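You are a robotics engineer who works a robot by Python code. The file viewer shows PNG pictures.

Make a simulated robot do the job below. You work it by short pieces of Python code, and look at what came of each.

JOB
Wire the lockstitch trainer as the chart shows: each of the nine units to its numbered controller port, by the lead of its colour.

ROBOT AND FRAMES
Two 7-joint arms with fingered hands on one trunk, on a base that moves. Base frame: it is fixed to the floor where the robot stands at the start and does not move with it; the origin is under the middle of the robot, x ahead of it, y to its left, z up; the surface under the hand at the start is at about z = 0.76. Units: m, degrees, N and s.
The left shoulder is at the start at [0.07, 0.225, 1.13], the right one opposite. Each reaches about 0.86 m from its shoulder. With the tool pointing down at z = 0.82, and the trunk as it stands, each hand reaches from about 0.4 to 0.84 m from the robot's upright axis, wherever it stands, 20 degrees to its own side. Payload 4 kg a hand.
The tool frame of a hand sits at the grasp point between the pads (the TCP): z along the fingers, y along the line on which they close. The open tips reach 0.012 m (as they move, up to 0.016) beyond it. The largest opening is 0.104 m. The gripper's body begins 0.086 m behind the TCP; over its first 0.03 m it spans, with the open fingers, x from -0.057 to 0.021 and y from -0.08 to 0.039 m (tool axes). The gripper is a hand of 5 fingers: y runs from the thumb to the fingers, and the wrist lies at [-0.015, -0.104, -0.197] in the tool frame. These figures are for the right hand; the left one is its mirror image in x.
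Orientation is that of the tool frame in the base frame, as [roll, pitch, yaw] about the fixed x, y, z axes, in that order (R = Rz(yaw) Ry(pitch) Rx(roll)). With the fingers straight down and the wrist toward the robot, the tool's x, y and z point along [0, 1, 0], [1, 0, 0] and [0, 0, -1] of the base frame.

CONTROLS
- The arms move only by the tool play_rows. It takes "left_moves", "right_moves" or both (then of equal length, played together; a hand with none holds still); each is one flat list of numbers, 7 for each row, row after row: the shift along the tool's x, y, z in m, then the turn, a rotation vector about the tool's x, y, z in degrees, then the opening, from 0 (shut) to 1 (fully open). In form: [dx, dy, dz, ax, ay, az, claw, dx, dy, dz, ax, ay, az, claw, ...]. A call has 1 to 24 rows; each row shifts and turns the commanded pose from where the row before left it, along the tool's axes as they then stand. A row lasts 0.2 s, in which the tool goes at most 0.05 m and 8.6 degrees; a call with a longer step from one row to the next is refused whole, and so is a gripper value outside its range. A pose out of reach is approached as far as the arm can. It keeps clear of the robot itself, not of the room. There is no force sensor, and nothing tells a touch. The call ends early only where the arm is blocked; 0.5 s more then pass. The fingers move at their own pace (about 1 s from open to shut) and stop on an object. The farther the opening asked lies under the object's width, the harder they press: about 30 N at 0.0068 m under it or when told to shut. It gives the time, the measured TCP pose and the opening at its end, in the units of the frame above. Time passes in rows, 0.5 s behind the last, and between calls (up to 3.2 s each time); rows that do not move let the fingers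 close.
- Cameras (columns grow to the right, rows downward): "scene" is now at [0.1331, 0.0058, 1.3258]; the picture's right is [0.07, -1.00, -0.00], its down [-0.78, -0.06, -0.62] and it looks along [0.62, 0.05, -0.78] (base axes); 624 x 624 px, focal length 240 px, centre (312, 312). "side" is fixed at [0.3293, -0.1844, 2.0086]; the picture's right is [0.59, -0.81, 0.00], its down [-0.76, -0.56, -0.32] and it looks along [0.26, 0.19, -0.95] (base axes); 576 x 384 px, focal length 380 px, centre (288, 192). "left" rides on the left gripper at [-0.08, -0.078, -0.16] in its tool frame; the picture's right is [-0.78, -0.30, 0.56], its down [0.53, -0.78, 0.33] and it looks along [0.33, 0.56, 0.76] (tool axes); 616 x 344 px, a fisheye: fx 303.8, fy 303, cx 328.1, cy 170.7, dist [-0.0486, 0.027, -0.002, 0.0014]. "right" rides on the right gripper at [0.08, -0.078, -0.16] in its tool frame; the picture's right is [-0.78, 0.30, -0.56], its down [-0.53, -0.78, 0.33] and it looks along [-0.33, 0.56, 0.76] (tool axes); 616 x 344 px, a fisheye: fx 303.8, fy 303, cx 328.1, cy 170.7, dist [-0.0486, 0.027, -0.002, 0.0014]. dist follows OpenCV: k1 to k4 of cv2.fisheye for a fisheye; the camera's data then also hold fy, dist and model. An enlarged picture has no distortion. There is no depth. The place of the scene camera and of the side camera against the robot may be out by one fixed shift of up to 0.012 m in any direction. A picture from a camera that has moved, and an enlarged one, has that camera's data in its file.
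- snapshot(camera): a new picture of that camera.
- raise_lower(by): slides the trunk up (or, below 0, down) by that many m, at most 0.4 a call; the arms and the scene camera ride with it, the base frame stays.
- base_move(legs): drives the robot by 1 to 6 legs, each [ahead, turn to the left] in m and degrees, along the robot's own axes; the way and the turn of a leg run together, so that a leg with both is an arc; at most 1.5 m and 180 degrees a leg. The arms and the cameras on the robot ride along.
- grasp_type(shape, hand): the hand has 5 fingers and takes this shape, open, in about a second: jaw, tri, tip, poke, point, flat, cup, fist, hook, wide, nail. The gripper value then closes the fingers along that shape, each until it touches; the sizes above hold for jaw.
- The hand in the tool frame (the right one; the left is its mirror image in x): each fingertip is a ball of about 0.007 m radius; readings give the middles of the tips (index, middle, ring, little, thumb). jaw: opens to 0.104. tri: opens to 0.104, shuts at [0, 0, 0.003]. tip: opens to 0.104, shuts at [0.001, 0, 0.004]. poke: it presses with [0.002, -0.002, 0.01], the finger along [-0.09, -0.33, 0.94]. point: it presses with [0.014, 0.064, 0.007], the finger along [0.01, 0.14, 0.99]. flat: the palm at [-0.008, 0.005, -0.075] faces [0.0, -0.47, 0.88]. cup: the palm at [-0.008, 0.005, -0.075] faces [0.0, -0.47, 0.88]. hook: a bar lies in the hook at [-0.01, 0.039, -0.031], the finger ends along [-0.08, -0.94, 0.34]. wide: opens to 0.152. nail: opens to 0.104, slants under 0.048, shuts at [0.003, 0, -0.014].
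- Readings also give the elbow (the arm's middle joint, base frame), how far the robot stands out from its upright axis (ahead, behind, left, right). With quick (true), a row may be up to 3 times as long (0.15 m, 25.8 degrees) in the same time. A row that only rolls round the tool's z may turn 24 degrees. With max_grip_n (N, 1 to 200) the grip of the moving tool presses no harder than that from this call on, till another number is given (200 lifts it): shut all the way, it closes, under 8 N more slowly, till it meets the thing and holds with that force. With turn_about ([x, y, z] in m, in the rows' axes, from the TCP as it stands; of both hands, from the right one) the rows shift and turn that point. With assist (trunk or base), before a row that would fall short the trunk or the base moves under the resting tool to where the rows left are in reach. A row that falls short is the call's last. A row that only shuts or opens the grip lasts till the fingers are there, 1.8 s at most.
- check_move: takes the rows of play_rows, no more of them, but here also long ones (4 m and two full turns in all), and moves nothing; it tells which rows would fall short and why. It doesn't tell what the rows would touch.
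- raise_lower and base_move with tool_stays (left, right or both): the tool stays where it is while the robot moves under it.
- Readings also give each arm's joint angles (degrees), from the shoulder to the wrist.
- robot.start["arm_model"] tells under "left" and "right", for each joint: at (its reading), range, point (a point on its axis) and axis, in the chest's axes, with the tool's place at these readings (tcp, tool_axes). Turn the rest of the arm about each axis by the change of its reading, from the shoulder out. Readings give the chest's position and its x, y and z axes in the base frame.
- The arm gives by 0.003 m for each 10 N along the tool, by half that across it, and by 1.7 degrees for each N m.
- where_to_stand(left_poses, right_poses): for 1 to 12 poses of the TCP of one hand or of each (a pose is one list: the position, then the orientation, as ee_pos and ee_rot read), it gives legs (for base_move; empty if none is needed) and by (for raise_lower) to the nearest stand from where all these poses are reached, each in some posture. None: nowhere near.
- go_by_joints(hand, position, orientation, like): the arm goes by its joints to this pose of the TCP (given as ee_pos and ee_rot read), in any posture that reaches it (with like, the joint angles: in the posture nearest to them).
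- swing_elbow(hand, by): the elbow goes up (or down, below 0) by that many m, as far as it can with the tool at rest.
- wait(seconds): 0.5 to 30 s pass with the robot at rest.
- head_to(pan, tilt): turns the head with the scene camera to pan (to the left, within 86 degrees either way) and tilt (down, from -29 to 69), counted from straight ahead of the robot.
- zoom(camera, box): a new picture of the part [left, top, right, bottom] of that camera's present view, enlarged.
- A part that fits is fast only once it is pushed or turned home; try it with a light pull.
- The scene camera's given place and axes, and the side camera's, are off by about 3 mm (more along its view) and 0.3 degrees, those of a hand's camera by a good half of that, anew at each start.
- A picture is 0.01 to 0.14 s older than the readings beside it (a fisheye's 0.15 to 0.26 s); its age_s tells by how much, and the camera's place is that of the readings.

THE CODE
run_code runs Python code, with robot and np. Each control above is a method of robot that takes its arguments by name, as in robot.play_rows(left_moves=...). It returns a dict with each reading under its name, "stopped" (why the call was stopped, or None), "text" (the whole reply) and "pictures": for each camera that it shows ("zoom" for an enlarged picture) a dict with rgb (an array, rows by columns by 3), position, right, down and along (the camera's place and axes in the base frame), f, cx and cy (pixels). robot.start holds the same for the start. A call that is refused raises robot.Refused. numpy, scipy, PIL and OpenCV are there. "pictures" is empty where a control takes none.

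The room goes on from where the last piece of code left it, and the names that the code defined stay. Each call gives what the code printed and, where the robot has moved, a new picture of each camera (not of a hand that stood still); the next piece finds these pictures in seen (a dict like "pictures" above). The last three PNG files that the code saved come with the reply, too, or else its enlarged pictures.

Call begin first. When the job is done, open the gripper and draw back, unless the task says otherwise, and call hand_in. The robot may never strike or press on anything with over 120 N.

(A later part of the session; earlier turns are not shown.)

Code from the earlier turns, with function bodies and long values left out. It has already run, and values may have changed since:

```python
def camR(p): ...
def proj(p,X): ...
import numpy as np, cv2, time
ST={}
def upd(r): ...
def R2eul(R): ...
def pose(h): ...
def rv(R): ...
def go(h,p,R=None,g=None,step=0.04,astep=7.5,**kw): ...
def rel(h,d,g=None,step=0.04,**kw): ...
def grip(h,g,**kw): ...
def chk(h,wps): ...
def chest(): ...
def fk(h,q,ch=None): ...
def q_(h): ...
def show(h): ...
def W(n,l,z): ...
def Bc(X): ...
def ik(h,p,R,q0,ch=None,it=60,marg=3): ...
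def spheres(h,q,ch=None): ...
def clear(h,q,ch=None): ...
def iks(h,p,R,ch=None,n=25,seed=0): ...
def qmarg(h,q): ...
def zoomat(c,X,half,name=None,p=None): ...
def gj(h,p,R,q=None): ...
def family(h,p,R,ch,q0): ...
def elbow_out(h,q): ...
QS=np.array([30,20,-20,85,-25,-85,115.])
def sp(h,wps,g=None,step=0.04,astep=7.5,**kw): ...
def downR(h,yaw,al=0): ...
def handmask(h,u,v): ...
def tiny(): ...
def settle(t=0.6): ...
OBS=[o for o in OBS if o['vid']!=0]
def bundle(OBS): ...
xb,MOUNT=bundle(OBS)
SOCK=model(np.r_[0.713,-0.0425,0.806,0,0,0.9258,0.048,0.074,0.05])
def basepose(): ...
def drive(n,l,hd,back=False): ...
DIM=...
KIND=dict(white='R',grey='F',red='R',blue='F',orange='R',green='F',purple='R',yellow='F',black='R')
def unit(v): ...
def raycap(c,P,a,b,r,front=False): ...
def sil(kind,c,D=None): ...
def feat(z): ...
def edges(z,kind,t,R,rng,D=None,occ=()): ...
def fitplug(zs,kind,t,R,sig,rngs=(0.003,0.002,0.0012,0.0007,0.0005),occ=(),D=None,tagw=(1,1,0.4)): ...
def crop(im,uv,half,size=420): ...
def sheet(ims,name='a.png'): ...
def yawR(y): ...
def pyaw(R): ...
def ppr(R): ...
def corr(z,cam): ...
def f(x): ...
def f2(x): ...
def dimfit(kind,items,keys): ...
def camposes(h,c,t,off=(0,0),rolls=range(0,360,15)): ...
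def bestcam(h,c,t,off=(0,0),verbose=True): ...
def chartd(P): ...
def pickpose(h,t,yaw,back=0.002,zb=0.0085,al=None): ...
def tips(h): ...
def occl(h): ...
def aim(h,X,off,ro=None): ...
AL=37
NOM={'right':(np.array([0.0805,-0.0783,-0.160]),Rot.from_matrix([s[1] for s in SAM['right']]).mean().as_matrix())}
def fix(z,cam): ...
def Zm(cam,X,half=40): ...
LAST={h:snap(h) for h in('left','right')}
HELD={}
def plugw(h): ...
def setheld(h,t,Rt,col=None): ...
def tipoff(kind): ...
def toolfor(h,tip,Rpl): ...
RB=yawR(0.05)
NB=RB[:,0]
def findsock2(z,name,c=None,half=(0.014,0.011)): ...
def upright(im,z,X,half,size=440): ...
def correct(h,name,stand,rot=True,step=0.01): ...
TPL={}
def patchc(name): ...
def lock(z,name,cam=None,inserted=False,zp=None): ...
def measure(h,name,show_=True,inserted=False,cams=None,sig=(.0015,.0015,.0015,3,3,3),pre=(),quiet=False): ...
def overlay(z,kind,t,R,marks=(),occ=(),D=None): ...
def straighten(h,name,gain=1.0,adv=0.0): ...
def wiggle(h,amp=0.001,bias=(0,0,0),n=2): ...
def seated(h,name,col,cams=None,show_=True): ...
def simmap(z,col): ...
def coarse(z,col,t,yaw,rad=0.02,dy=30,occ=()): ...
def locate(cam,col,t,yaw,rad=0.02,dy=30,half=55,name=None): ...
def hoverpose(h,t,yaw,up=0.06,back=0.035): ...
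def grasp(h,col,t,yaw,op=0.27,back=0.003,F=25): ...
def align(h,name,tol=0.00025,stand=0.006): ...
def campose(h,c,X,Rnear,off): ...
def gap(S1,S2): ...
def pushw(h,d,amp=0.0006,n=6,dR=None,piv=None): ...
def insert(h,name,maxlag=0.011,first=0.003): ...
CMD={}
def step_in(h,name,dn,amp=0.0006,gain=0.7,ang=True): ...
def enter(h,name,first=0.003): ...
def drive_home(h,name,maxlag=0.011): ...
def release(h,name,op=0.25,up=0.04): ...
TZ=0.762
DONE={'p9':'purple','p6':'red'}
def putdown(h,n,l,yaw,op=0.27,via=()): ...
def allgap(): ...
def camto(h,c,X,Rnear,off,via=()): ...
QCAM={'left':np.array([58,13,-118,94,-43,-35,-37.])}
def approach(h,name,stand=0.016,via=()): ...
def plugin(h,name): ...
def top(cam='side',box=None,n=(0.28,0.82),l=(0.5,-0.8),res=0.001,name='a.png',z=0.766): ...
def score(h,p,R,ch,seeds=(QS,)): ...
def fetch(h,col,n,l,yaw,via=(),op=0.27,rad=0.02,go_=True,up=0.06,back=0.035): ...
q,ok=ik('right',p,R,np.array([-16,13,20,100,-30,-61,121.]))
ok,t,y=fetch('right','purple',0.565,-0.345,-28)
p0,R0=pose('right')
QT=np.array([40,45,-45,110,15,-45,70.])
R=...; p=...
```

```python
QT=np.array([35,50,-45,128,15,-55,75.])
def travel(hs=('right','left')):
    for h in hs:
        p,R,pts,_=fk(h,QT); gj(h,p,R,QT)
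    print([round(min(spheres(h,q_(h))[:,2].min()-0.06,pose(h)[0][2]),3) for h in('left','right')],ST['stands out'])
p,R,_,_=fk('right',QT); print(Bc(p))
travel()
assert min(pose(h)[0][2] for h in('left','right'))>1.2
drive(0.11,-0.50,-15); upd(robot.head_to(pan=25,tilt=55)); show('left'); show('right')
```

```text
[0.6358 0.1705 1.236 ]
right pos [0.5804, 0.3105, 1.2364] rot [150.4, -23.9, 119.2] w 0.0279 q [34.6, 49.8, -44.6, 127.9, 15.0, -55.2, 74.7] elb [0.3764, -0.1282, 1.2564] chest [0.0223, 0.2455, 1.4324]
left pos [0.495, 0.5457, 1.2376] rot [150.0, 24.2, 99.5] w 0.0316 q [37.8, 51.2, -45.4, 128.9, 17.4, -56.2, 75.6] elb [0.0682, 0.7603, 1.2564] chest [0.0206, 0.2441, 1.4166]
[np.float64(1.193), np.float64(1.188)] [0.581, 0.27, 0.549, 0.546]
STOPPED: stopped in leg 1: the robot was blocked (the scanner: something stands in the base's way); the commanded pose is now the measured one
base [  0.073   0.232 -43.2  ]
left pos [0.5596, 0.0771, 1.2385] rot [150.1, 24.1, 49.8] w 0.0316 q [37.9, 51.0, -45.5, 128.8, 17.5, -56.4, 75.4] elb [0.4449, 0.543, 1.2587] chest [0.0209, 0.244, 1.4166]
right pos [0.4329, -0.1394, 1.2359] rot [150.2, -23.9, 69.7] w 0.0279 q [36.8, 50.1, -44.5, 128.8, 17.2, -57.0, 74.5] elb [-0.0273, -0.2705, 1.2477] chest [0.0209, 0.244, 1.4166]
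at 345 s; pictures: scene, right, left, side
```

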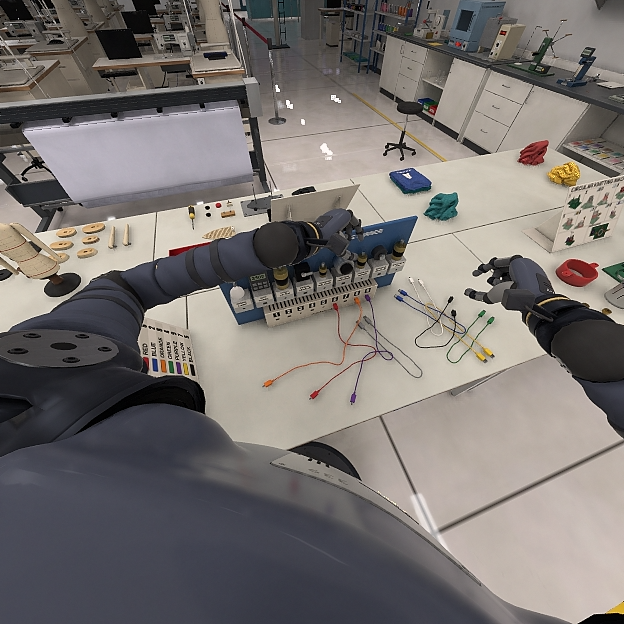

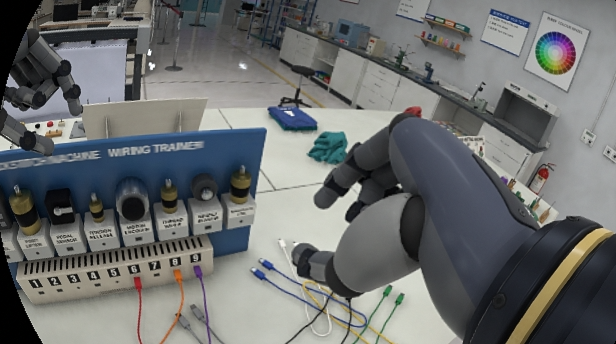

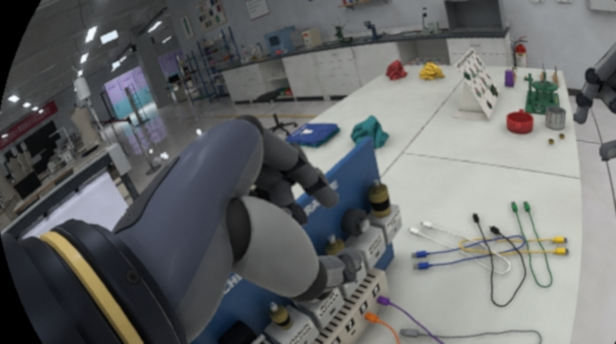

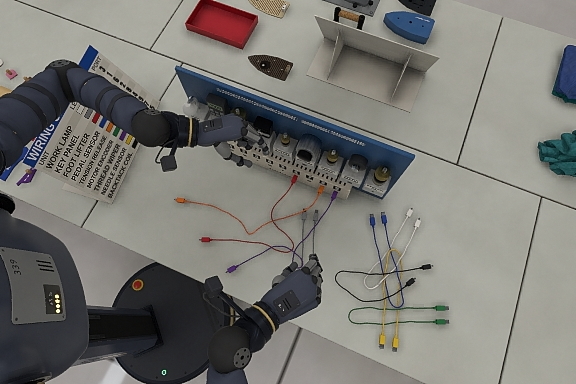

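```python
r=upd(robot.base_move(legs=[[0,25],[-0.16,0]])); print(basepose())
if not r['stopped']:
    r=drive(-0.08,-0.45,-15)
    if not r['stopped']:
        n0,l0,h0=basepose(); r=upd(robot.base_move(legs=[[float((0.10-n0)/np.cos(np.radians(h0))),0]])); print(basepose())
show('left'); show('right')
```

```text
(np.float64(-0.07198467496144378), np.float64(0.2814396144303344), -18.6)
base [ -0.092  -0.454 -15.9  ]
(np.float64(0.09485414700495125), np.float64(-0.5008324977434703), -15.7)
left pos [0.7633, -0.3674, 1.2383] rot [150.3, 24.1, 77.5] w 0.0316 q [37.7, 50.8, -45.4, 128.7, 17.4, -56.3, 75.3] elb [0.4471, -0.0046, 1.2522] chest [0.2094, -0.468, 1.4173]
right pos [0.7517, -0.6173, 1.2346] rot [150.4, -24.0, 97.1] w 0.0279 q [36.7, 50.0, -44.4, 128.7, 17.2, -56.9, 74.4] elb [0.403, -0.9459, 1.2464] chest [0.2094, -0.468, 1.4173]
at 361 s; pictures: scene, right, left, side
```

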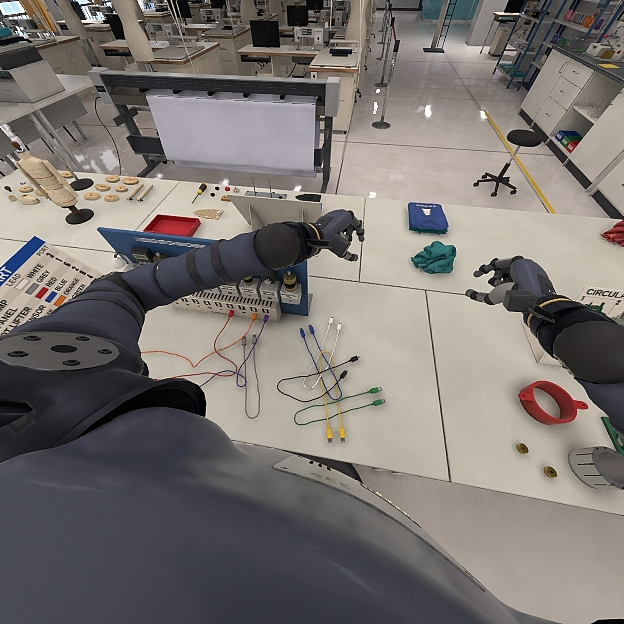

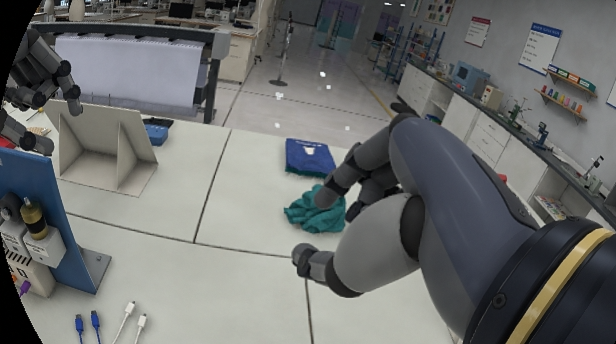

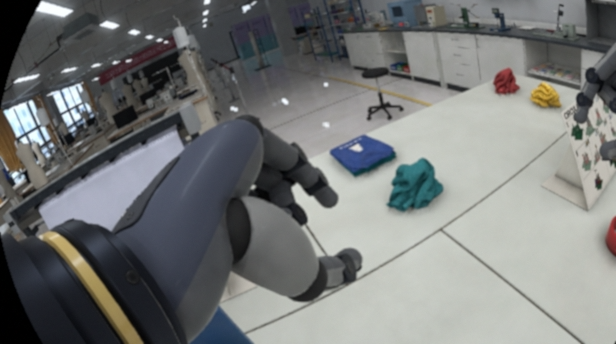

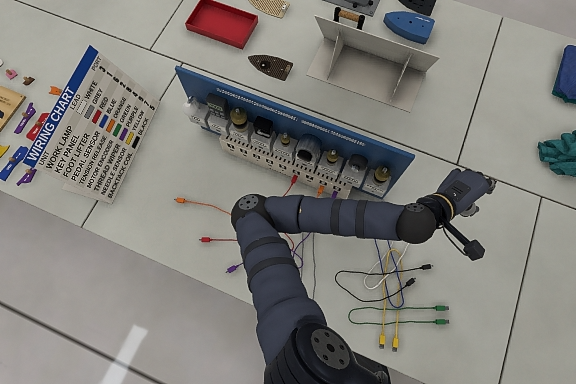

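```python
c,C=chest(); ch=(c-[0,0,0.12],C); print([np.round(clear(h,q_(h),ch),3) for h in('left','right')])
upd(robot.raise_lower(by=-0.12))
def gather2(c):
    p=dict(LAST[c]); pt,Rt=pose(c); p['position']=pt+Rt@NOM[c][0]; p['right'],p['down'],p['along']=(Rt@NOM[c][1]).T
    vid=max(o['vid'] for o in OBS)+1; got=[]
    for nme in SOCK:
        if nme in DONE: continue
        u,v=proj(p,SOCK[nme])
        if not(25<u<590 and 25<v<319) or handmask(c,u,v) or np.hypot(u-328,v-171)>190: continue
        z=zoomat(c,SOCK[nme],40,p=p); z.update({k:p[k] for k in('position','right','down','along')}); X,q=findsock2(z,nme)
        if q<0.88: continue
        OBS.append(dict(cam=c,vid=vid,name=nme,z={k:v for k,v in z.items() if k!='rgb'},uv=proj(z,X),tool=pose(c))); got.append(nme)
    return got
Rl0=pose('left')[1]
sp('left',[(W(0.58,-0.45,1.08),Rl0)])
for c,X,Rn_,off in [((0.42,-0.30,1.08),W(0.713,-0.2,0.9),Rl0,(40,-50)),((0.42,-0.05,1.05),W(0.713,0.02,0.87),Rl0,(40,-50)),((0.52,-0.1,1.08),W(0.713,0.0,0.87),downR('left',0,AL),(60,-30)),((0.55,0.0,1.12),W(0.713,0.1,0.87),downR('left',0,AL),(60,-30))]:
    p,R=campose('left',W(*c),X,Rn_,off); q,ok=ik('left',p,R,q_('left')); print(Bc(p),np.round(clear('left',q),3))
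    if Bc(p)[0]>0.66 or min(clear('left',q))<0.03: continue
    try: sp('left',[(p,R)])
    except RuntimeError as e: print(e); continue
    settle(); print(gather2('left'))
xb2,M2=bundle(OBS); show('left'); tiny()
```

```text
[array([0.628, 0.101, 0.307]), array([1.266, 0.416, 0.302])]
[ 0.5302 -0.2058  0.9482] [0.618 0.155 0.212]
left hand would fall short: row 1 (row 1: joint 4 at its end (1 is at the shoulder); short by 0.268 m and 39.0 degrees; another posture of the arm reaches the last pose; with assist the robot looks for a place from which the rows are in reach)
[0.5364 0.0308 0.9147] [0.44  0.147 0.177]
['p2', 'p3', 'p4', 'u4', 'p5', 'u5', 'p7']
[ 0.6012 -0.064   0.9053] [0.502 0.123 0.162]
left hand would fall short: row 2 (row 2: joint 2, 3 at its end (1 is at the shoulder); short by 0.027 m and 17.0 degrees; another posture of the arm reaches the last pose; with assist the robot looks for a place from which the rows are in reach)
[0.6042 0.0293 0.934 ] [0.431 0.117 0.167]
['p1', 'p2', 'u2', 'p3', 'u3', 'p4', 'u4', 'p5', 'u5']
model [ 0.7136 -0.0427  0.8055  0.      0.      0.9254  0.0479  0.0739  0.0502] 
sd [0.001  0.0008 0.0012 0.0002 0.0001 0.0011 0.0001 0.0002 0.0987]
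pix rms 0.25288251347448143
['left', 'right'] [[-1.4917  0.0261  1.1781 -0.1353  0.0607 -0.0785]
 [ 2.5208  0.5197  2.5517 -0.0694 -0.0697 -0.0509]]
[[-0.29  0.26  0.05  0.05  0.01 -0.07]
 [ 0.63  0.52 -1.28 -0.04 -0.04  0.01]
 [-0.09 -0.2  -0.15 -0.01  0.03 -0.02]
 [ 0.13 -0.3   0.38 -0.02 -0.01 -0.  ]
 [-0.03 -0.09  0.23  0.01 -0.02  0.05]
 [ 0.15 -0.09  1.03 -0.03  0.    0.01]
 [ 0.02 -0.15  0.31 -0.01 -0.01 -0.03]
 [-0.32  0.15 -0.18 -0.05  0.04 -0.  ]]
left pos [0.5812, 0.1673, 0.9349] rot [-164.5, 41.0, -166.6] w 0.0316 q [81.2, 109.5, -123.6, 106.2, 11.8, -33.8, 167.5] elb [0.2111, 0.0755, 1.2964] chest [0.2099, -0.4681, 1.2925]
at 372 s; pictures: scene, right, left, side, t.png
```

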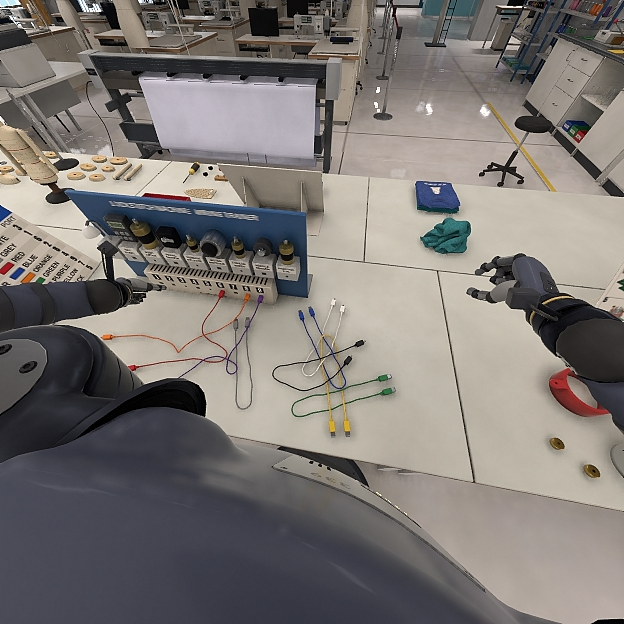

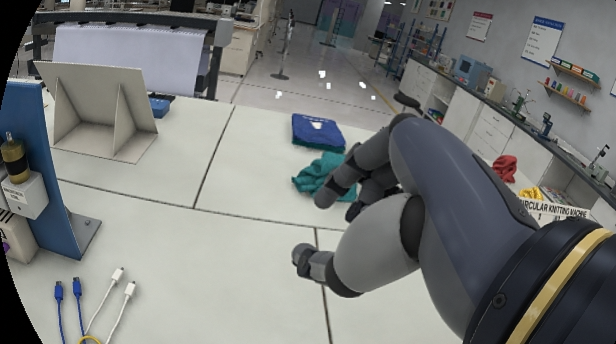

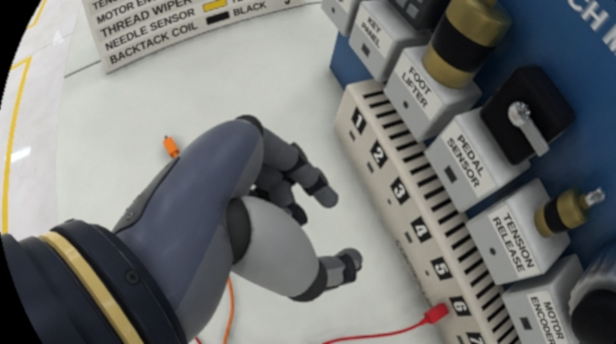

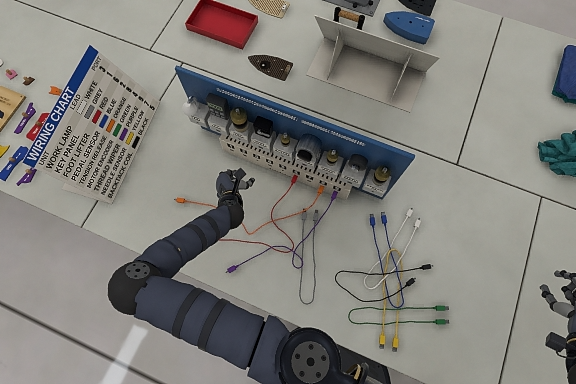

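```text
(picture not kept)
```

```python
MOUNT['left']=M2['left']
QLOW=np.array([0,20,5,95,-25,-70,120.])
def lowq(h,p,R,target=0.32):
    F=[]
    for s in (QLOW,QS,np.array([20,40,-30,90,20,-30,60.]),np.array([70,10,-130,65,10,35,100.])): F+=family(h,p,R,None,s)
    F=[q for q in F if q[1]<80 and elbow_out(h,q)>0.27 and min(clear(h,q))>0.0]
    return max(F,key=lambda q:min(qmarg(h,q),40)-60*abs(elbow_out(h,q)-target)) if F else None
sp('left',[(W(0.52,0.03,0.98),pose('left')[1])])
p=W(0.52,-0.05,0.97); R=downR('left',10,AL); q=lowq('left',p,R); print(q); gj('left',p,R,q)
ok,t,y=fetch('left','grey',0.607,-0.167,15,go_=False,rad=0.012,up=0.07,back=0.045); show('left')
z=Zm('left',W(0.6,-0.18,0.77),75); sheet([overlay(z,'F',t,yawR(y),marks=tips('left'))],'b.png')
```

```text
[-29.0976  15.0408  35.3372 134.7939 -13.0321 -86.8905 106.4384]
left pos [0.518, 0.0689, 0.9708] rot [-179.9, 37.0, -157.1] w 0.0316 q [-27.3, 12.7, 36.4, 134.7, -13.7, -86.1, 103.3] elb [0.1601, -0.1556, 1.0026] chest [0.2099, -0.4682, 1.2922]
locate grey score 0.49 [ 0.603  -0.1685  0.7683] [22.5  0.   0. ] [(24, 74)]
stop after locate
left pos [0.5838, -0.0497, 0.8407] rot [-179.6, 37.1, -151.5] w 0.0264 q [-18.6, 11.2, 2.0, 114.2, -38.8, -89.5, 134.1] elb [0.206, -0.174, 0.9801] chest [0.2099, -0.4676, 1.2929]
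at 381 s; pictures: scene, left, side, a.png, b.png
```

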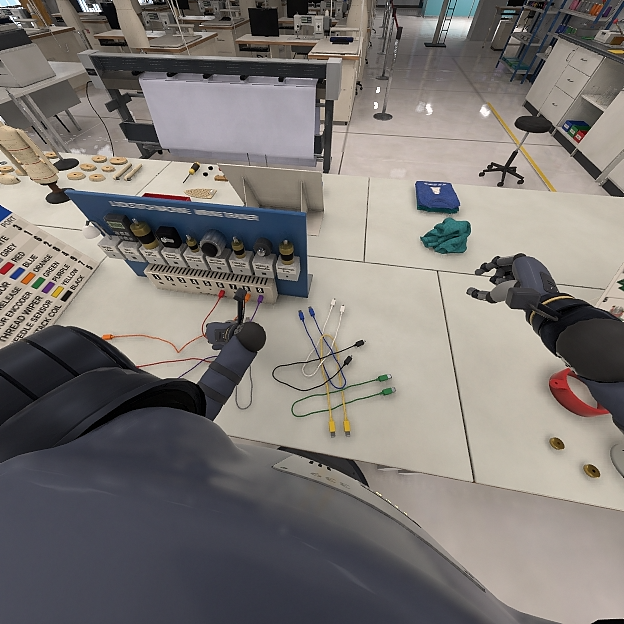

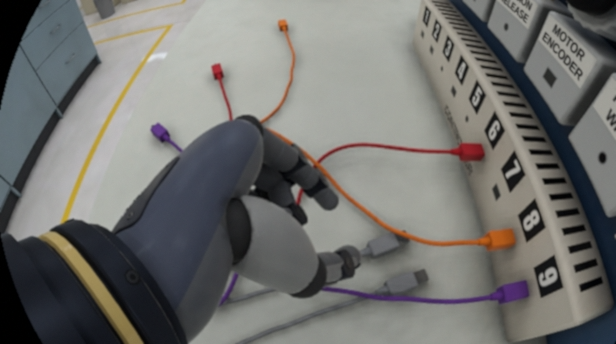

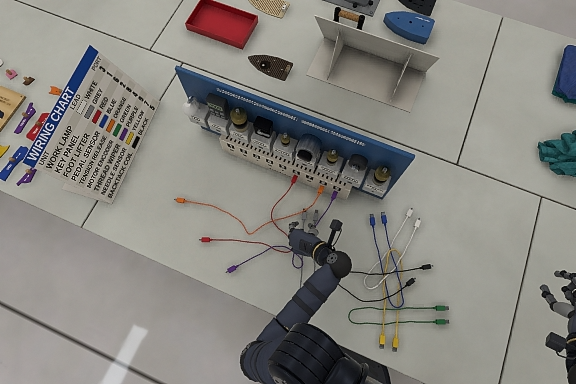

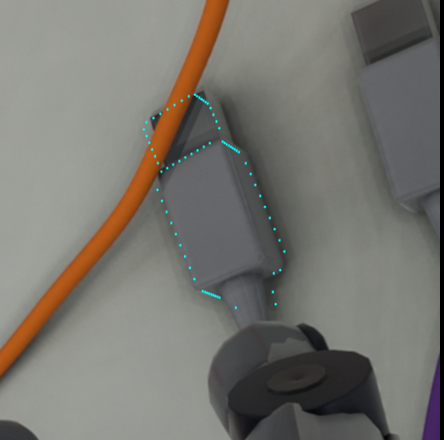

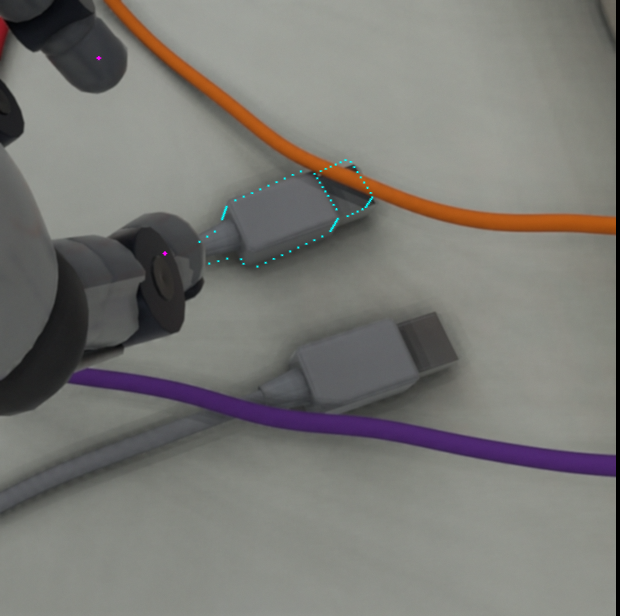

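```python
z=Zm('left',t,50); best=None
for dy in (12,15,18):
  for o in ([0,0,0],[0.001,-0.001,0],[0,-0.002,0]):
    t2,R2,q=fitplug([z],'F',t+W(*o),yawR(dy),[.002,.002,.0003,1,1,3],rngs=(0.0015,0.001,0.0006),occ=occl('left'),tagw=(1,0.3,1))
    if best is None or q[0][0]>best[2][0][0]: best=(t2,R2,q)
t,R2,q=best; y=pyaw(R2); print(Bc(t),y,q)
im0=upright(overlay(z,'F',t,R2,occ=occl('left')),z,t,0.03*z['f']/(camR(z)[:,2]@(t-z['position'])))
def grasp(h,col,t,yaw,op=0.27,back=0.003,F=25,pull=0.0,lift=0.025):
    k=KIND[col]; pp,Rp=pickpose(h,t,yaw,back=back,zb=0.0075)
    sp(h,[(pp+[0,0,0.035],Rp),(pp+[0,0,0.016],Rp)],g=op,step=0.02); settle()
    z=Zm(h,t,45); best=None
    for o in ([0,0,0],[.002,0,0],[-.002,0,0],[0,.002,0],[0,-.002,0]):
        t2,R2,q=fitplug([z],k,t+o,yawR(yaw),[.002,.002,.0003,1,1,2],rngs=(0.002,0.0012,0.0007,0.0005),occ=occl(h))
        if best is None or q[0][0]>best[2][0][0]: best=(t2,R2,q)
        if q[0][0]>0.8*q[0][1]: break
    t2,R2,q=best; print(' refit',np.round(Bc(t2-t)*1000,1),ppr(R2),q)
    if q[0][0]>0.5*q[0][1]: t,yaw=t2,yaw+(pyaw(R2)-yaw+180)%360-180
    pp,Rp=pickpose(h,t,yaw,back=back,zb=0.0075)
    go(h,pp,Rp,step=0.006)
    grip(h,0.0,max_grip_n=F); settle(); setheld(h,np.array([t[0],t[1],TZ+DIM[k]['H']/2]),yawR(yaw),col); zt=pose(h)[0][2]-pp[2]
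    if pull: rel(h,-pull*yawR(yaw)[:,0]+[0,0,0.003],step=0.008)
    rel(h,[0,0,lift],step=0.008); settle()
    tw,Rw=plugw(h); z=Zm(h,tw,45); best=None
    for o in ([0,0,0],[.002,0,0],[-.002,0,0],[0,.002,0],[0,-.002,0]):
        t3,R3,q=fitplug([z],k,tw+o,Rw,[.0015,.0015,.001,2,2,3],occ=occl(h))
        if best is None or q[0][0]>best[2][0][0]: best=(t3,R3,q)
        if q[0][0]>0.8*q[0][1]: break
    t3,R3,q=best; setheld(h,t3,R3)
    print(' held w',ST[h+'_grip_width'],'dz',round(zt*1000,1),'inhand',np.round(HELD[h]['t']*1000,1),ppr(R3),q,ST[h+'_fingertips'][0],ST[h+'_fingertips'][4])
    im=upright(overlay(z,k,t3,R3,occ=occl(h)),z,t3,0.028*z['f']/(camR(z)[:,2]@(t3-z['position'])))
    return (0.004<ST[h+'_grip_width']<0.016 and q[0][0]>0.5*q[0][1]),im
assert q[0][0]>0.5*q[0][1] or sheet([im0])
ok,im=grasp('left','grey',t,y,op=0.21,back=0.004,pull=0.022); print(ok); sheet([im0,im])
```

```text
[ 0.6032 -0.1685  0.7683] 17.684203698151002 [(54, 75)]
 refit [ 0.2  0.5 -0. ] [17.7 -0.3 -0. ] [(28, 54)]
 held w 0.0121 dz 0.7 inhand [-3.3 -1.8  6.9] [18.3 -0.2 -0.4] [(42, 58)] [-0.0013, 0.0106, 0.0041] [-0.0007, -0.0138, 0.0027]
True
at 388 s; pictures: scene, left, side, a.png
```

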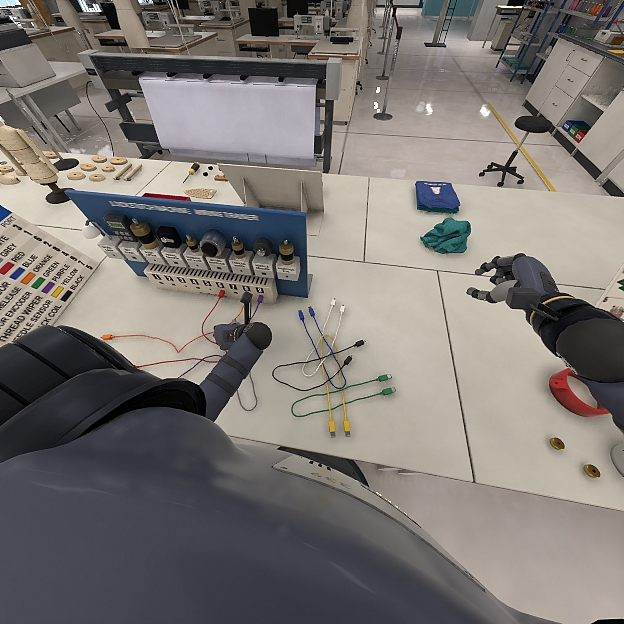

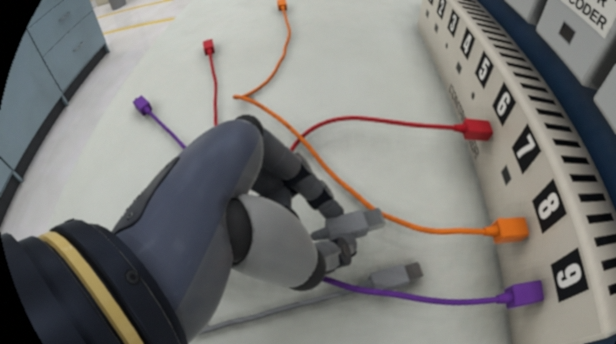

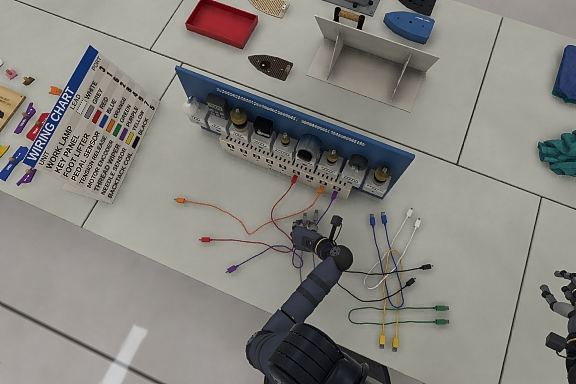

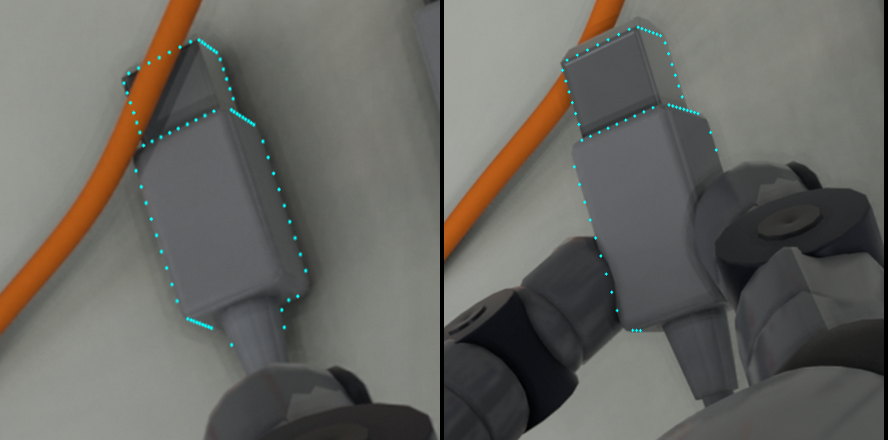

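```python
p0,R0=pose('left'); p,R=toolfor('left',SOCK['p1']-0.018*NB,RB)
approach('left','p1',0.018,via=[(p0+W(-0.02,0.01,0.05),R0),(W(0.57,0.02,0.86),R),(W(0.6,0.13,0.84),R)])
res=bestcam('right',(0.50,-0.36,0.93),(0.70,0.15,0.81),off=(-60,-30))
tiny()
```

```text
left pos [0.6114, 0.2989, 0.8117] rot [179.6, 37.3, -167.7] w 0.0126 q [-13.2, 48.5, 14.8, 59.9, 5.5, -33.5, 117.4] elb [0.274, 0.004, 1.0822] chest [0.2099, -0.4684, 1.2924]
at 394 s; pictures: scene, left, side, t.png
```

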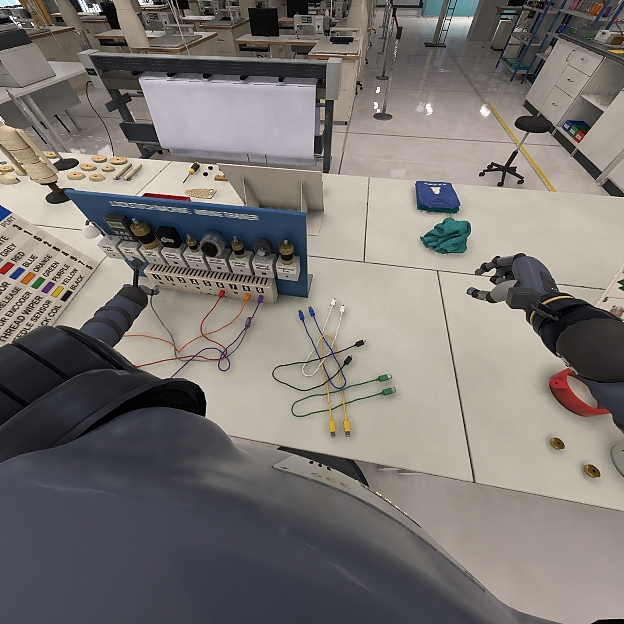

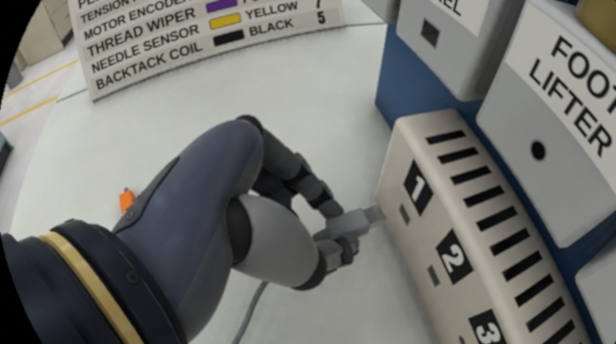

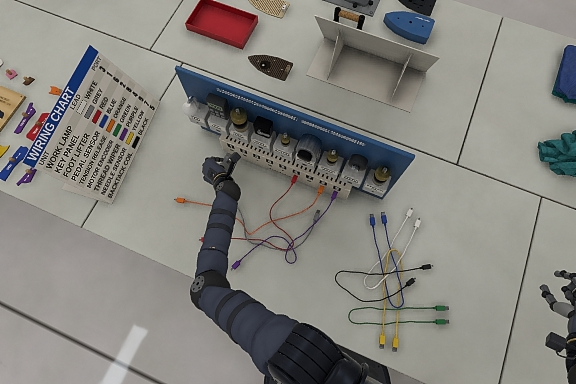

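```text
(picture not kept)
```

```python
res=bestcam('right',(0.47,-0.47,0.95),(0.70,0.05,0.81),off=(-60,-30))
for m,ro,p,R,q in res: print(ro,int(m),np.round(Bc(p),2),np.round(q),round(np.linalg.norm(rv(pose('right')[1].T@R))))
tiny()
```

```text
at 394 s; pictures: t.png
```

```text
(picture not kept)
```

```python
print(Bc(fk('right',q_('right'))[2][1]))
for c in [(0.47,-0.47,0.95),(0.45,-0.55,0.97)]:
  for ro,p,R in camposes('right',c,(0.70,0.05,0.81),(-60,-30),range(0,360,30)):
    sol=iks('right',p,R,n=8); 
    if sol:
        q=max(sol,key=lambda q:qmarg('right',q)); print(c,ro,np.round(Bc(p),2),np.round(q),int(qmarg('right',q)),round(elbow_out('right',q),2),np.round(clear('right',q),2))
tiny()
```

```text
[ 0.1046 -0.7391  1.2925]
(0.47, -0.47, 0.95) 0 [ 0.57 -0.33  0.85] [ 41.  -8. -88.  45.  -9.  29.  84.] 14 0.16 [0.83 0.08 0.09]
(0.47, -0.47, 0.95) 30 [ 0.54 -0.32  0.85] [  45.   -9. -111.   46.   42.   31.   80.] 13 0.15 [0.82 0.11 0.06]
(0.47, -0.47, 0.95) 60 [ 0.51 -0.3   0.85] [ 36.  -6. -98.  53.  36.  22.  99.] 17 0.17 [0.81 0.15 0.04]
(0.47, -0.47, 0.95) 90 [ 0.49 -0.29  0.87] [  32.   -3.  -97.   64. -116.  -15.  -84.] 19 0.19 [0.79 0.19 0.04]
(0.47, -0.47, 0.95) 120 [ 0.49 -0.28  0.9 ] [ 30.  -2. -95.  75. 119.  13.  68.] 20 0.19 [0.78 0.21 0.07]
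(0.47, -0.47, 0.95) 150 [ 0.5  -0.28  0.93] [  29.   -3.  -91.   83.  -18.  -19. -128.] 20 0.19 [0.77 0.22 0.1 ]
(0.47, -0.47, 0.95) 180 [ 0.52 -0.28  0.96] [  36.   -4.  -91.   87.    2.  -25. -110.] 19 0.18 [0.77 0.21 0.14]
(0.47, -0.47, 0.95) 210 [ 0.55 -0.29  0.97] [ 42.  -4. -88.  87.  23. -25. -96.] 18 0.18 [0.78 0.19 0.16]
(0.47, -0.47, 0.95) 240 [ 0.58 -0.3   0.96] [ 47.  -4. -86.  82.  49. -21. -88.] 19 0.18 [0.79 0.15 0.16]
(0.47, -0.47, 0.95) 270 [ 0.59 -0.32  0.94] [ 46.  -4. -81.  73.  85. -20. -96.] 18 0.18 [0.81 0.11 0.16]
(0.47, -0.47, 0.95) 300 [ 0.6  -0.33  0.91] [ 26. -15. -46.  62.  77. -45. -98.] 8 0.13 [0.82 0.08 0.16]
(0.47, -0.47, 0.95) 330 [ 0.59 -0.33  0.88] [  60.  -10. -116.   52.   38.   27.   38.] 13 0.15 [0.83 0.07 0.13]
(0.45, -0.55, 0.97) 0 [ 0.54 -0.41  0.87] [  62.    3. -123.   66. -125.  -34. -131.] 23 0.22 [0.91 0.12 0.11]
(0.45, -0.55, 0.97) 30 [ 0.51 -0.4   0.87] [  49.    7. -109.   67.   42.   28.   76.] 30 0.25 [0.9  0.14 0.08]
(0.45, -0.55, 0.97) 60 [ 0.49 -0.38  0.87] [  40.   10. -101.   73.   43.   21.   94.] 33 0.26 [0.89 0.18 0.06]
(0.45, -0.55, 0.97) 90 [ 0.47 -0.37  0.89] [  29.   13.  -90.   83. -127.   -9.  -78.] 35 0.28 [0.87 0.21 0.06]
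(0.45, -0.55, 0.97) 120 [ 0.46 -0.36  0.92] [ 35.  13. -99.  92. 124.  16.  67.] 35 0.28 [0.86 0.23 0.09]
(0.45, -0.55, 0.97) 150 [ 0.47 -0.36  0.95] [  31.   12.  -90.  101.  -10.  -20. -135.] 35 0.28 [0.85 0.24 0.12]
(0.45, -0.55, 0.97) 180 [ 0.5  -0.36  0.98] [  40.   11.  -93.  105.    4.  -26. -109.] 33 0.27 [0.85 0.24 0.16]
(0.45, -0.55, 0.97) 210 [ 0.52 -0.37  0.99] [ 46.  10. -90. 104.  24. -26. -92.] 33 0.26 [0.86 0.21 0.18]
(0.45, -0.55, 0.97) 240 [ 0.55 -0.38  0.98] [ 51.  11. -88.  98.  50. -21. -84.] 33 0.27 [0.87 0.17 0.18]
(0.45, -0.55, 0.97) 270 [ 0.57 -0.4   0.96] [ 51.  11. -86.  89.  88. -18. -92.] 33 0.27 [0.89 0.14 0.18]
(0.45, -0.55, 0.97) 300 [ 0.58 -0.41  0.93] [ 14. -15. -26.  79.  63. -66. -97.] 7 0.13 [0.9  0.11 0.17]
(0.45, -0.55, 0.97) 330 [ 0.57 -0.41  0.9 ] [ 19.  -8. -34.  71.  81. -56. -77.] 15 0.17 [0.91 0.11 0.15]
at 394 s; pictures: t.png
```

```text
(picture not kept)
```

```python
ro,p,R=camposes('right',(0.45,-0.54,0.96),(0.70,0.15,0.81),(-60,-30),[15])[0]; RCAM=R
QCAM['right']=ik('right',p,R,np.array([49,7,-109,67,42,28,76.]))[0]; print(QCAM['right'])
print(chk('right',[(p+W(0,-0.15,0.15),R),(p,R)]))
camto('right',(0.45,-0.54,0.96),SOCK['p1'],RCAM,(-60,-30),via=[W(0,-0.15,0.15)]); show('right')
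okA=align('left','p1',tol=0.0005,stand=0.0075); print(okA)
```

```text
[  51.5061    2.8303 -111.3977   60.1235   35.3572   33.9488   71.1568]
every row is in reach
right fingertips at the last pose, as now bent (base frame): [[0.609, -0.239, 0.874], [0.62, -0.296, 0.877], [0.631, -0.306, 0.867], [0.641, -0.313, 0.861], [0.582, -0.266, 0.854]]
 cam gap 0.356 [0.89  0.125 0.083] True
 now 0.358 [0.888 0.124 0.084]
right pos [0.6017, -0.2563, 0.8649] rot [133.8, -49.3, 169.9] w 0.0279 q [56.3, 0.5, -121.1, 60.0, 51.6, 37.6, 63.1] elb [0.539, -0.6944, 1.1004] chest [0.2083, -0.4671, 1.2935]
p1 tip(n,l,z)mm [-17.9    3.14   2.96] ypr [ 0.3  3.6 -0.7] inl [(30, 55), (55, 69)] lock [0.99, 0.98] inhand [-3.  -0.9  8.6]
p1 tip(n,l,z)mm [-8.19  0.74 -0.18] ypr [0.2 0.2 0.2] inl [(26, 55), (56, 69)] lock [0.98, 0.97] inhand [-3.1 -1.   8.7]
POOR FIT
False
at 400 s; pictures: scene, right, left, side, a.png
```

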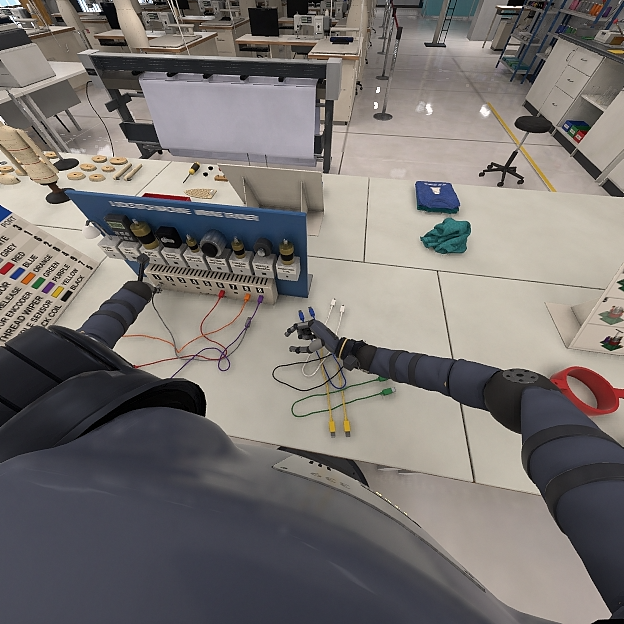

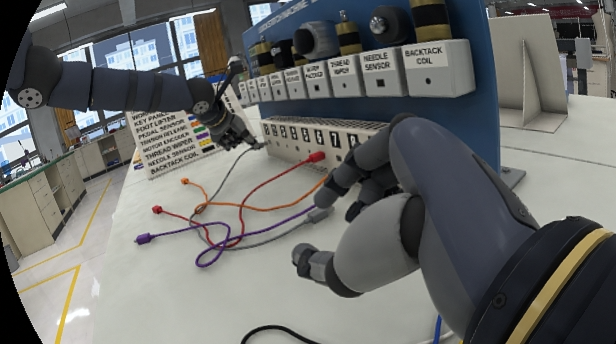

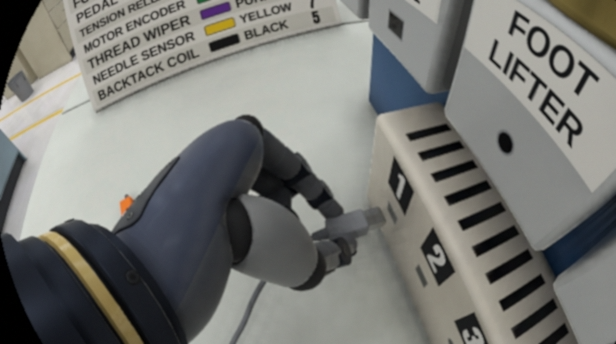

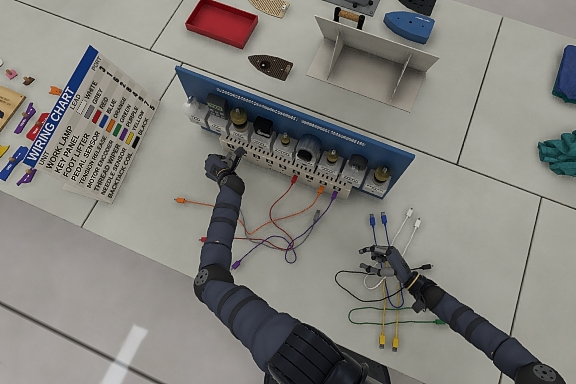

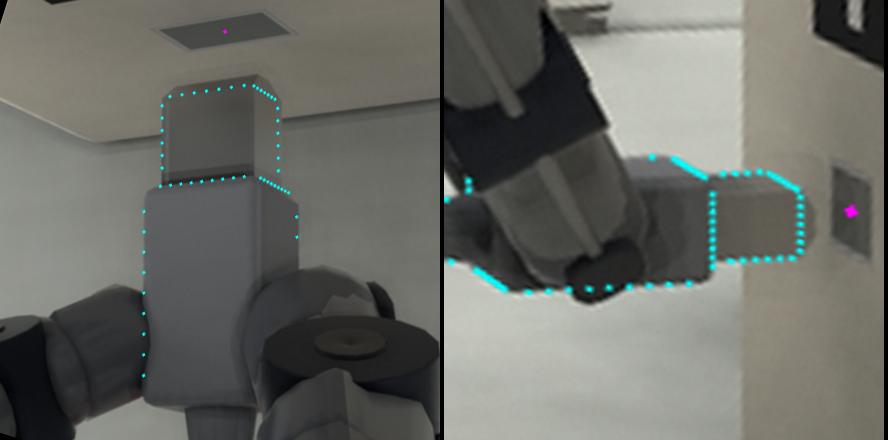

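```python
def align(h,name,tol=0.0005,stand=None):
    k=KIND[HELD[h]['col']]; stand=stand or (0.006 if k=='R' else 0.0075)
    e,Rt=measure(h,name,show_=False,sig=(.002,.002,.002,3,3,3))
    for i in range(4):
        H=HELD[h]
        if H['lockq']<0.75 or H['q'][0][0]<0.35*H['q'][0][1] or H['q'][1][0]<0.33*H['q'][1][1]: print('POOR FIT'); sheet(H['ims']); return False
        a=ppr(Rt); ang=max(abs(a[0]),abs(a[1]),abs((a[2]+90)%180-90) if k=='F' else 0)
        if np.hypot(e[1],e[2])<tol*(1+0.3*i) and ang<1.5 and abs(e[0]+stand)<0.002: break
        correct(h,name,stand,rot=(ang>1.0)); e,Rt=measure(h,name,show_=False)
    sheet(HELD[h]['ims']); return np.hypot(e[1],e[2])<2*tol
e=enter('left','p1',first=0.002); sheet(HELD['left']['ims'])
if e[0]>0.0: print(drive_home('left','p1'))
```

```text
p1 tip(n,l,z)mm [1.86 0.33 0.11] ypr [-0.6  0.4 -1.3] inl [(25, 55), (48, 66)] lock [1.0, 0.99] inhand [-3.2 -1.1  7.3]
p1 tip(n,l,z)mm [ 5.06  0.28 -0.04] ypr [-1.7 -0.  -1.2] inl [(22, 55), (45, 68)] lock [0.99, 1.0] inhand [-2.6 -0.5  8. ]
   cmd 7.0 lag 1.9 [0.2085, -0.4686, 1.2923]
p1 tip(n,l,z)mm [7.13 0.89 0.14] ypr [-2.1  0.9 -0.1] inl [(19, 58), (28, 64)] lock [0.97, 0.99] inhand [-2.1 -0.5  7.5]
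   cmd 12.0 lag 4.9 [0.2081, -0.4679, 1.2936]
p1 tip(n,l,z)mm [14.37  0.28  0.17] ypr [-0.7  0.8 -1.3] inl [(16, 63), (9, 66)] lock [0.96, 0.98] inhand [-4.5 -0.4  9.1]
   cmd 17.0 lag 2.6 [0.2079, -0.4679, 1.2936]
True
at 408 s; pictures: scene, left, side, a.png
```

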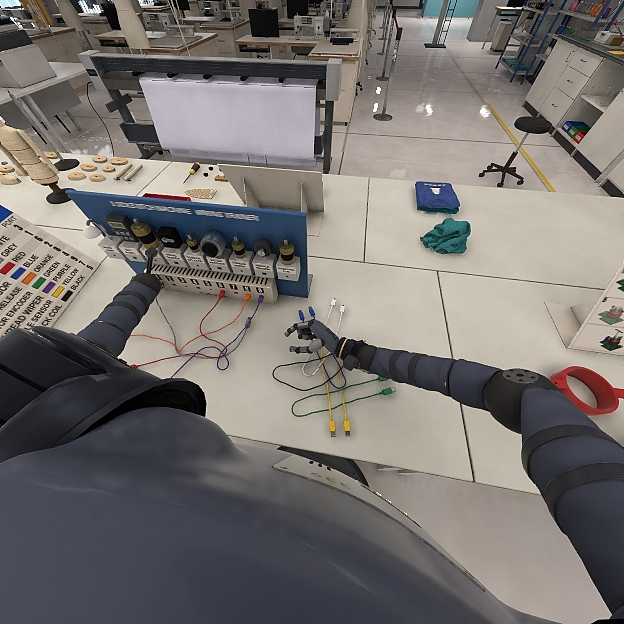

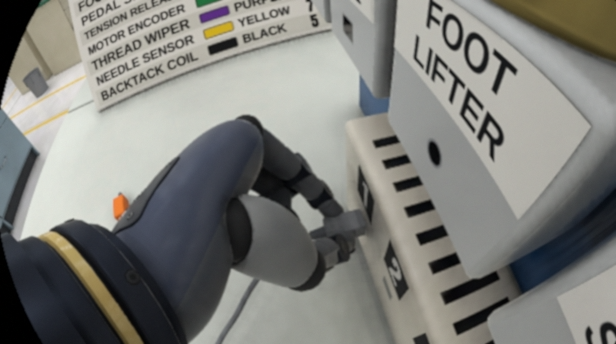

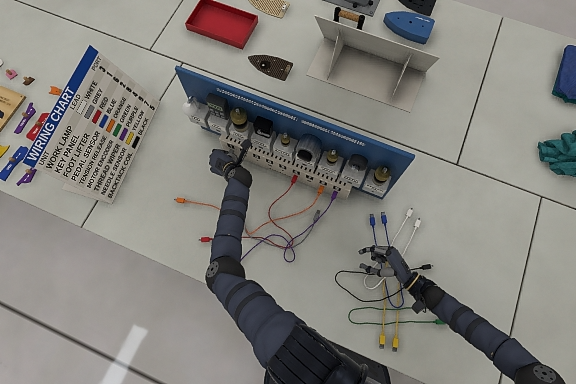

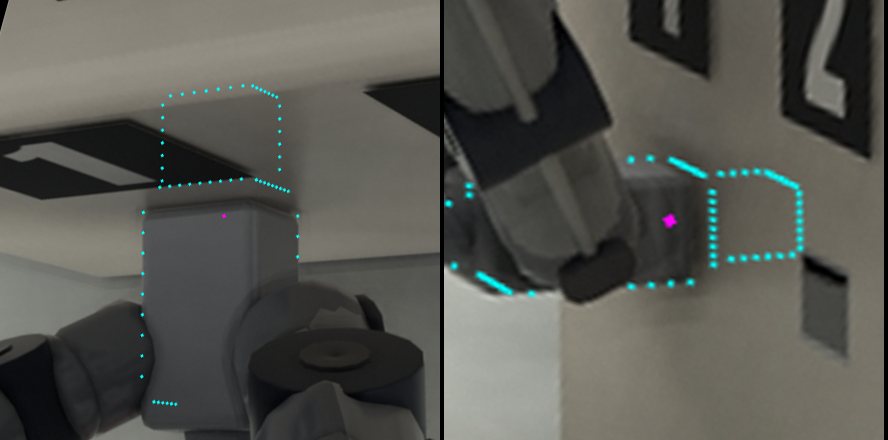

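```python
src=open('lib6.py').read()
src=src.replace("""    t,Rt,q=fitplug(zs,k,t+d0,Rt,sig,occ=oc,tagw=(1,0 if inserted else 1,0.4)); setheld(h,t-d0,Rt)
""","""    best=None
    for o in ([0,-0.0015,-0.003,0.0015] if inserted else [0,-0.002,0.002]):
        t1,R1,q1=fitplug(zs,k,t+d0+o*Rt[:,0],Rt,sig,occ=oc,tagw=(1,0 if inserted else 1,0.4),rngs=(0.003,0.002,0.0012,0.0007,0.0005) if not inserted else (0.0015,0.001,0.0006))
        sc=sum(a for a,b in q1)-(50 if (t1+R1[:,0]*tipoff(k)-s)@NB>DIM[k]['pl']+0.0008 else 0)
        if best is None or sc>best[0]: best=(sc,t1,R1,q1)
    _,t,Rt,q=best; setheld(h,t-d0,Rt)
""")
open('lib6.py','w').write(src); _T=TPL; exec(src); TPL=_T
e,Rt=measure('left','p1',inserted=True); im0=HELD['left']['ims']
if e[0]>0.0108:
    e,ims=release('left','p1'); sheet(im0+ims)
```

```text
p1 tip(n,l,z)mm [10.63  0.46  0.9 ] ypr [1.2 0.8 0.2] inl [(17, 56), (25, 64)] lock [0.96, 0.99] inhand [-1.8 -0.9  6.4]
at 408 s; pictures: a.png
```

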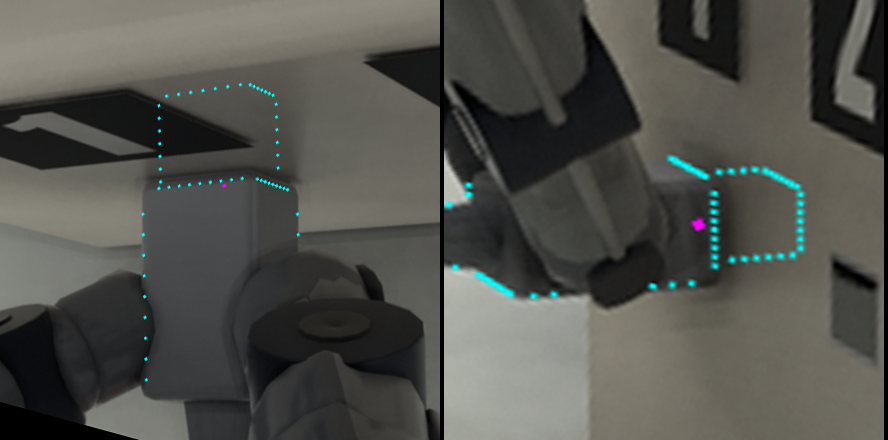

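```python
pushw('left',[0.002,0,0],0.0005,n=4); CMD['left']+=0.002; HELD['left']['e']=np.array([0.0112,0,0])
e,ims=release('left','p1')
sheet(ims+[upright(z['rgb'],z,SOCK['p1']-0.01*NB,0.028*z['f']/np.linalg.norm(z['position']-SOCK['p1'])) for z in [Zm('left',SOCK['p1']-0.01*NB,45)]])
```

```text
spring [ 3.  -1.9 -1.8]
SEATED? p1 grey front(n,l,z)mm [0.09 0.13 0.12] [-0.1  0.2  0.1] [(39, 80), (42, 77)] [0.99, 0.99]
at 415 s; pictures: scene, left, side, a.png
```

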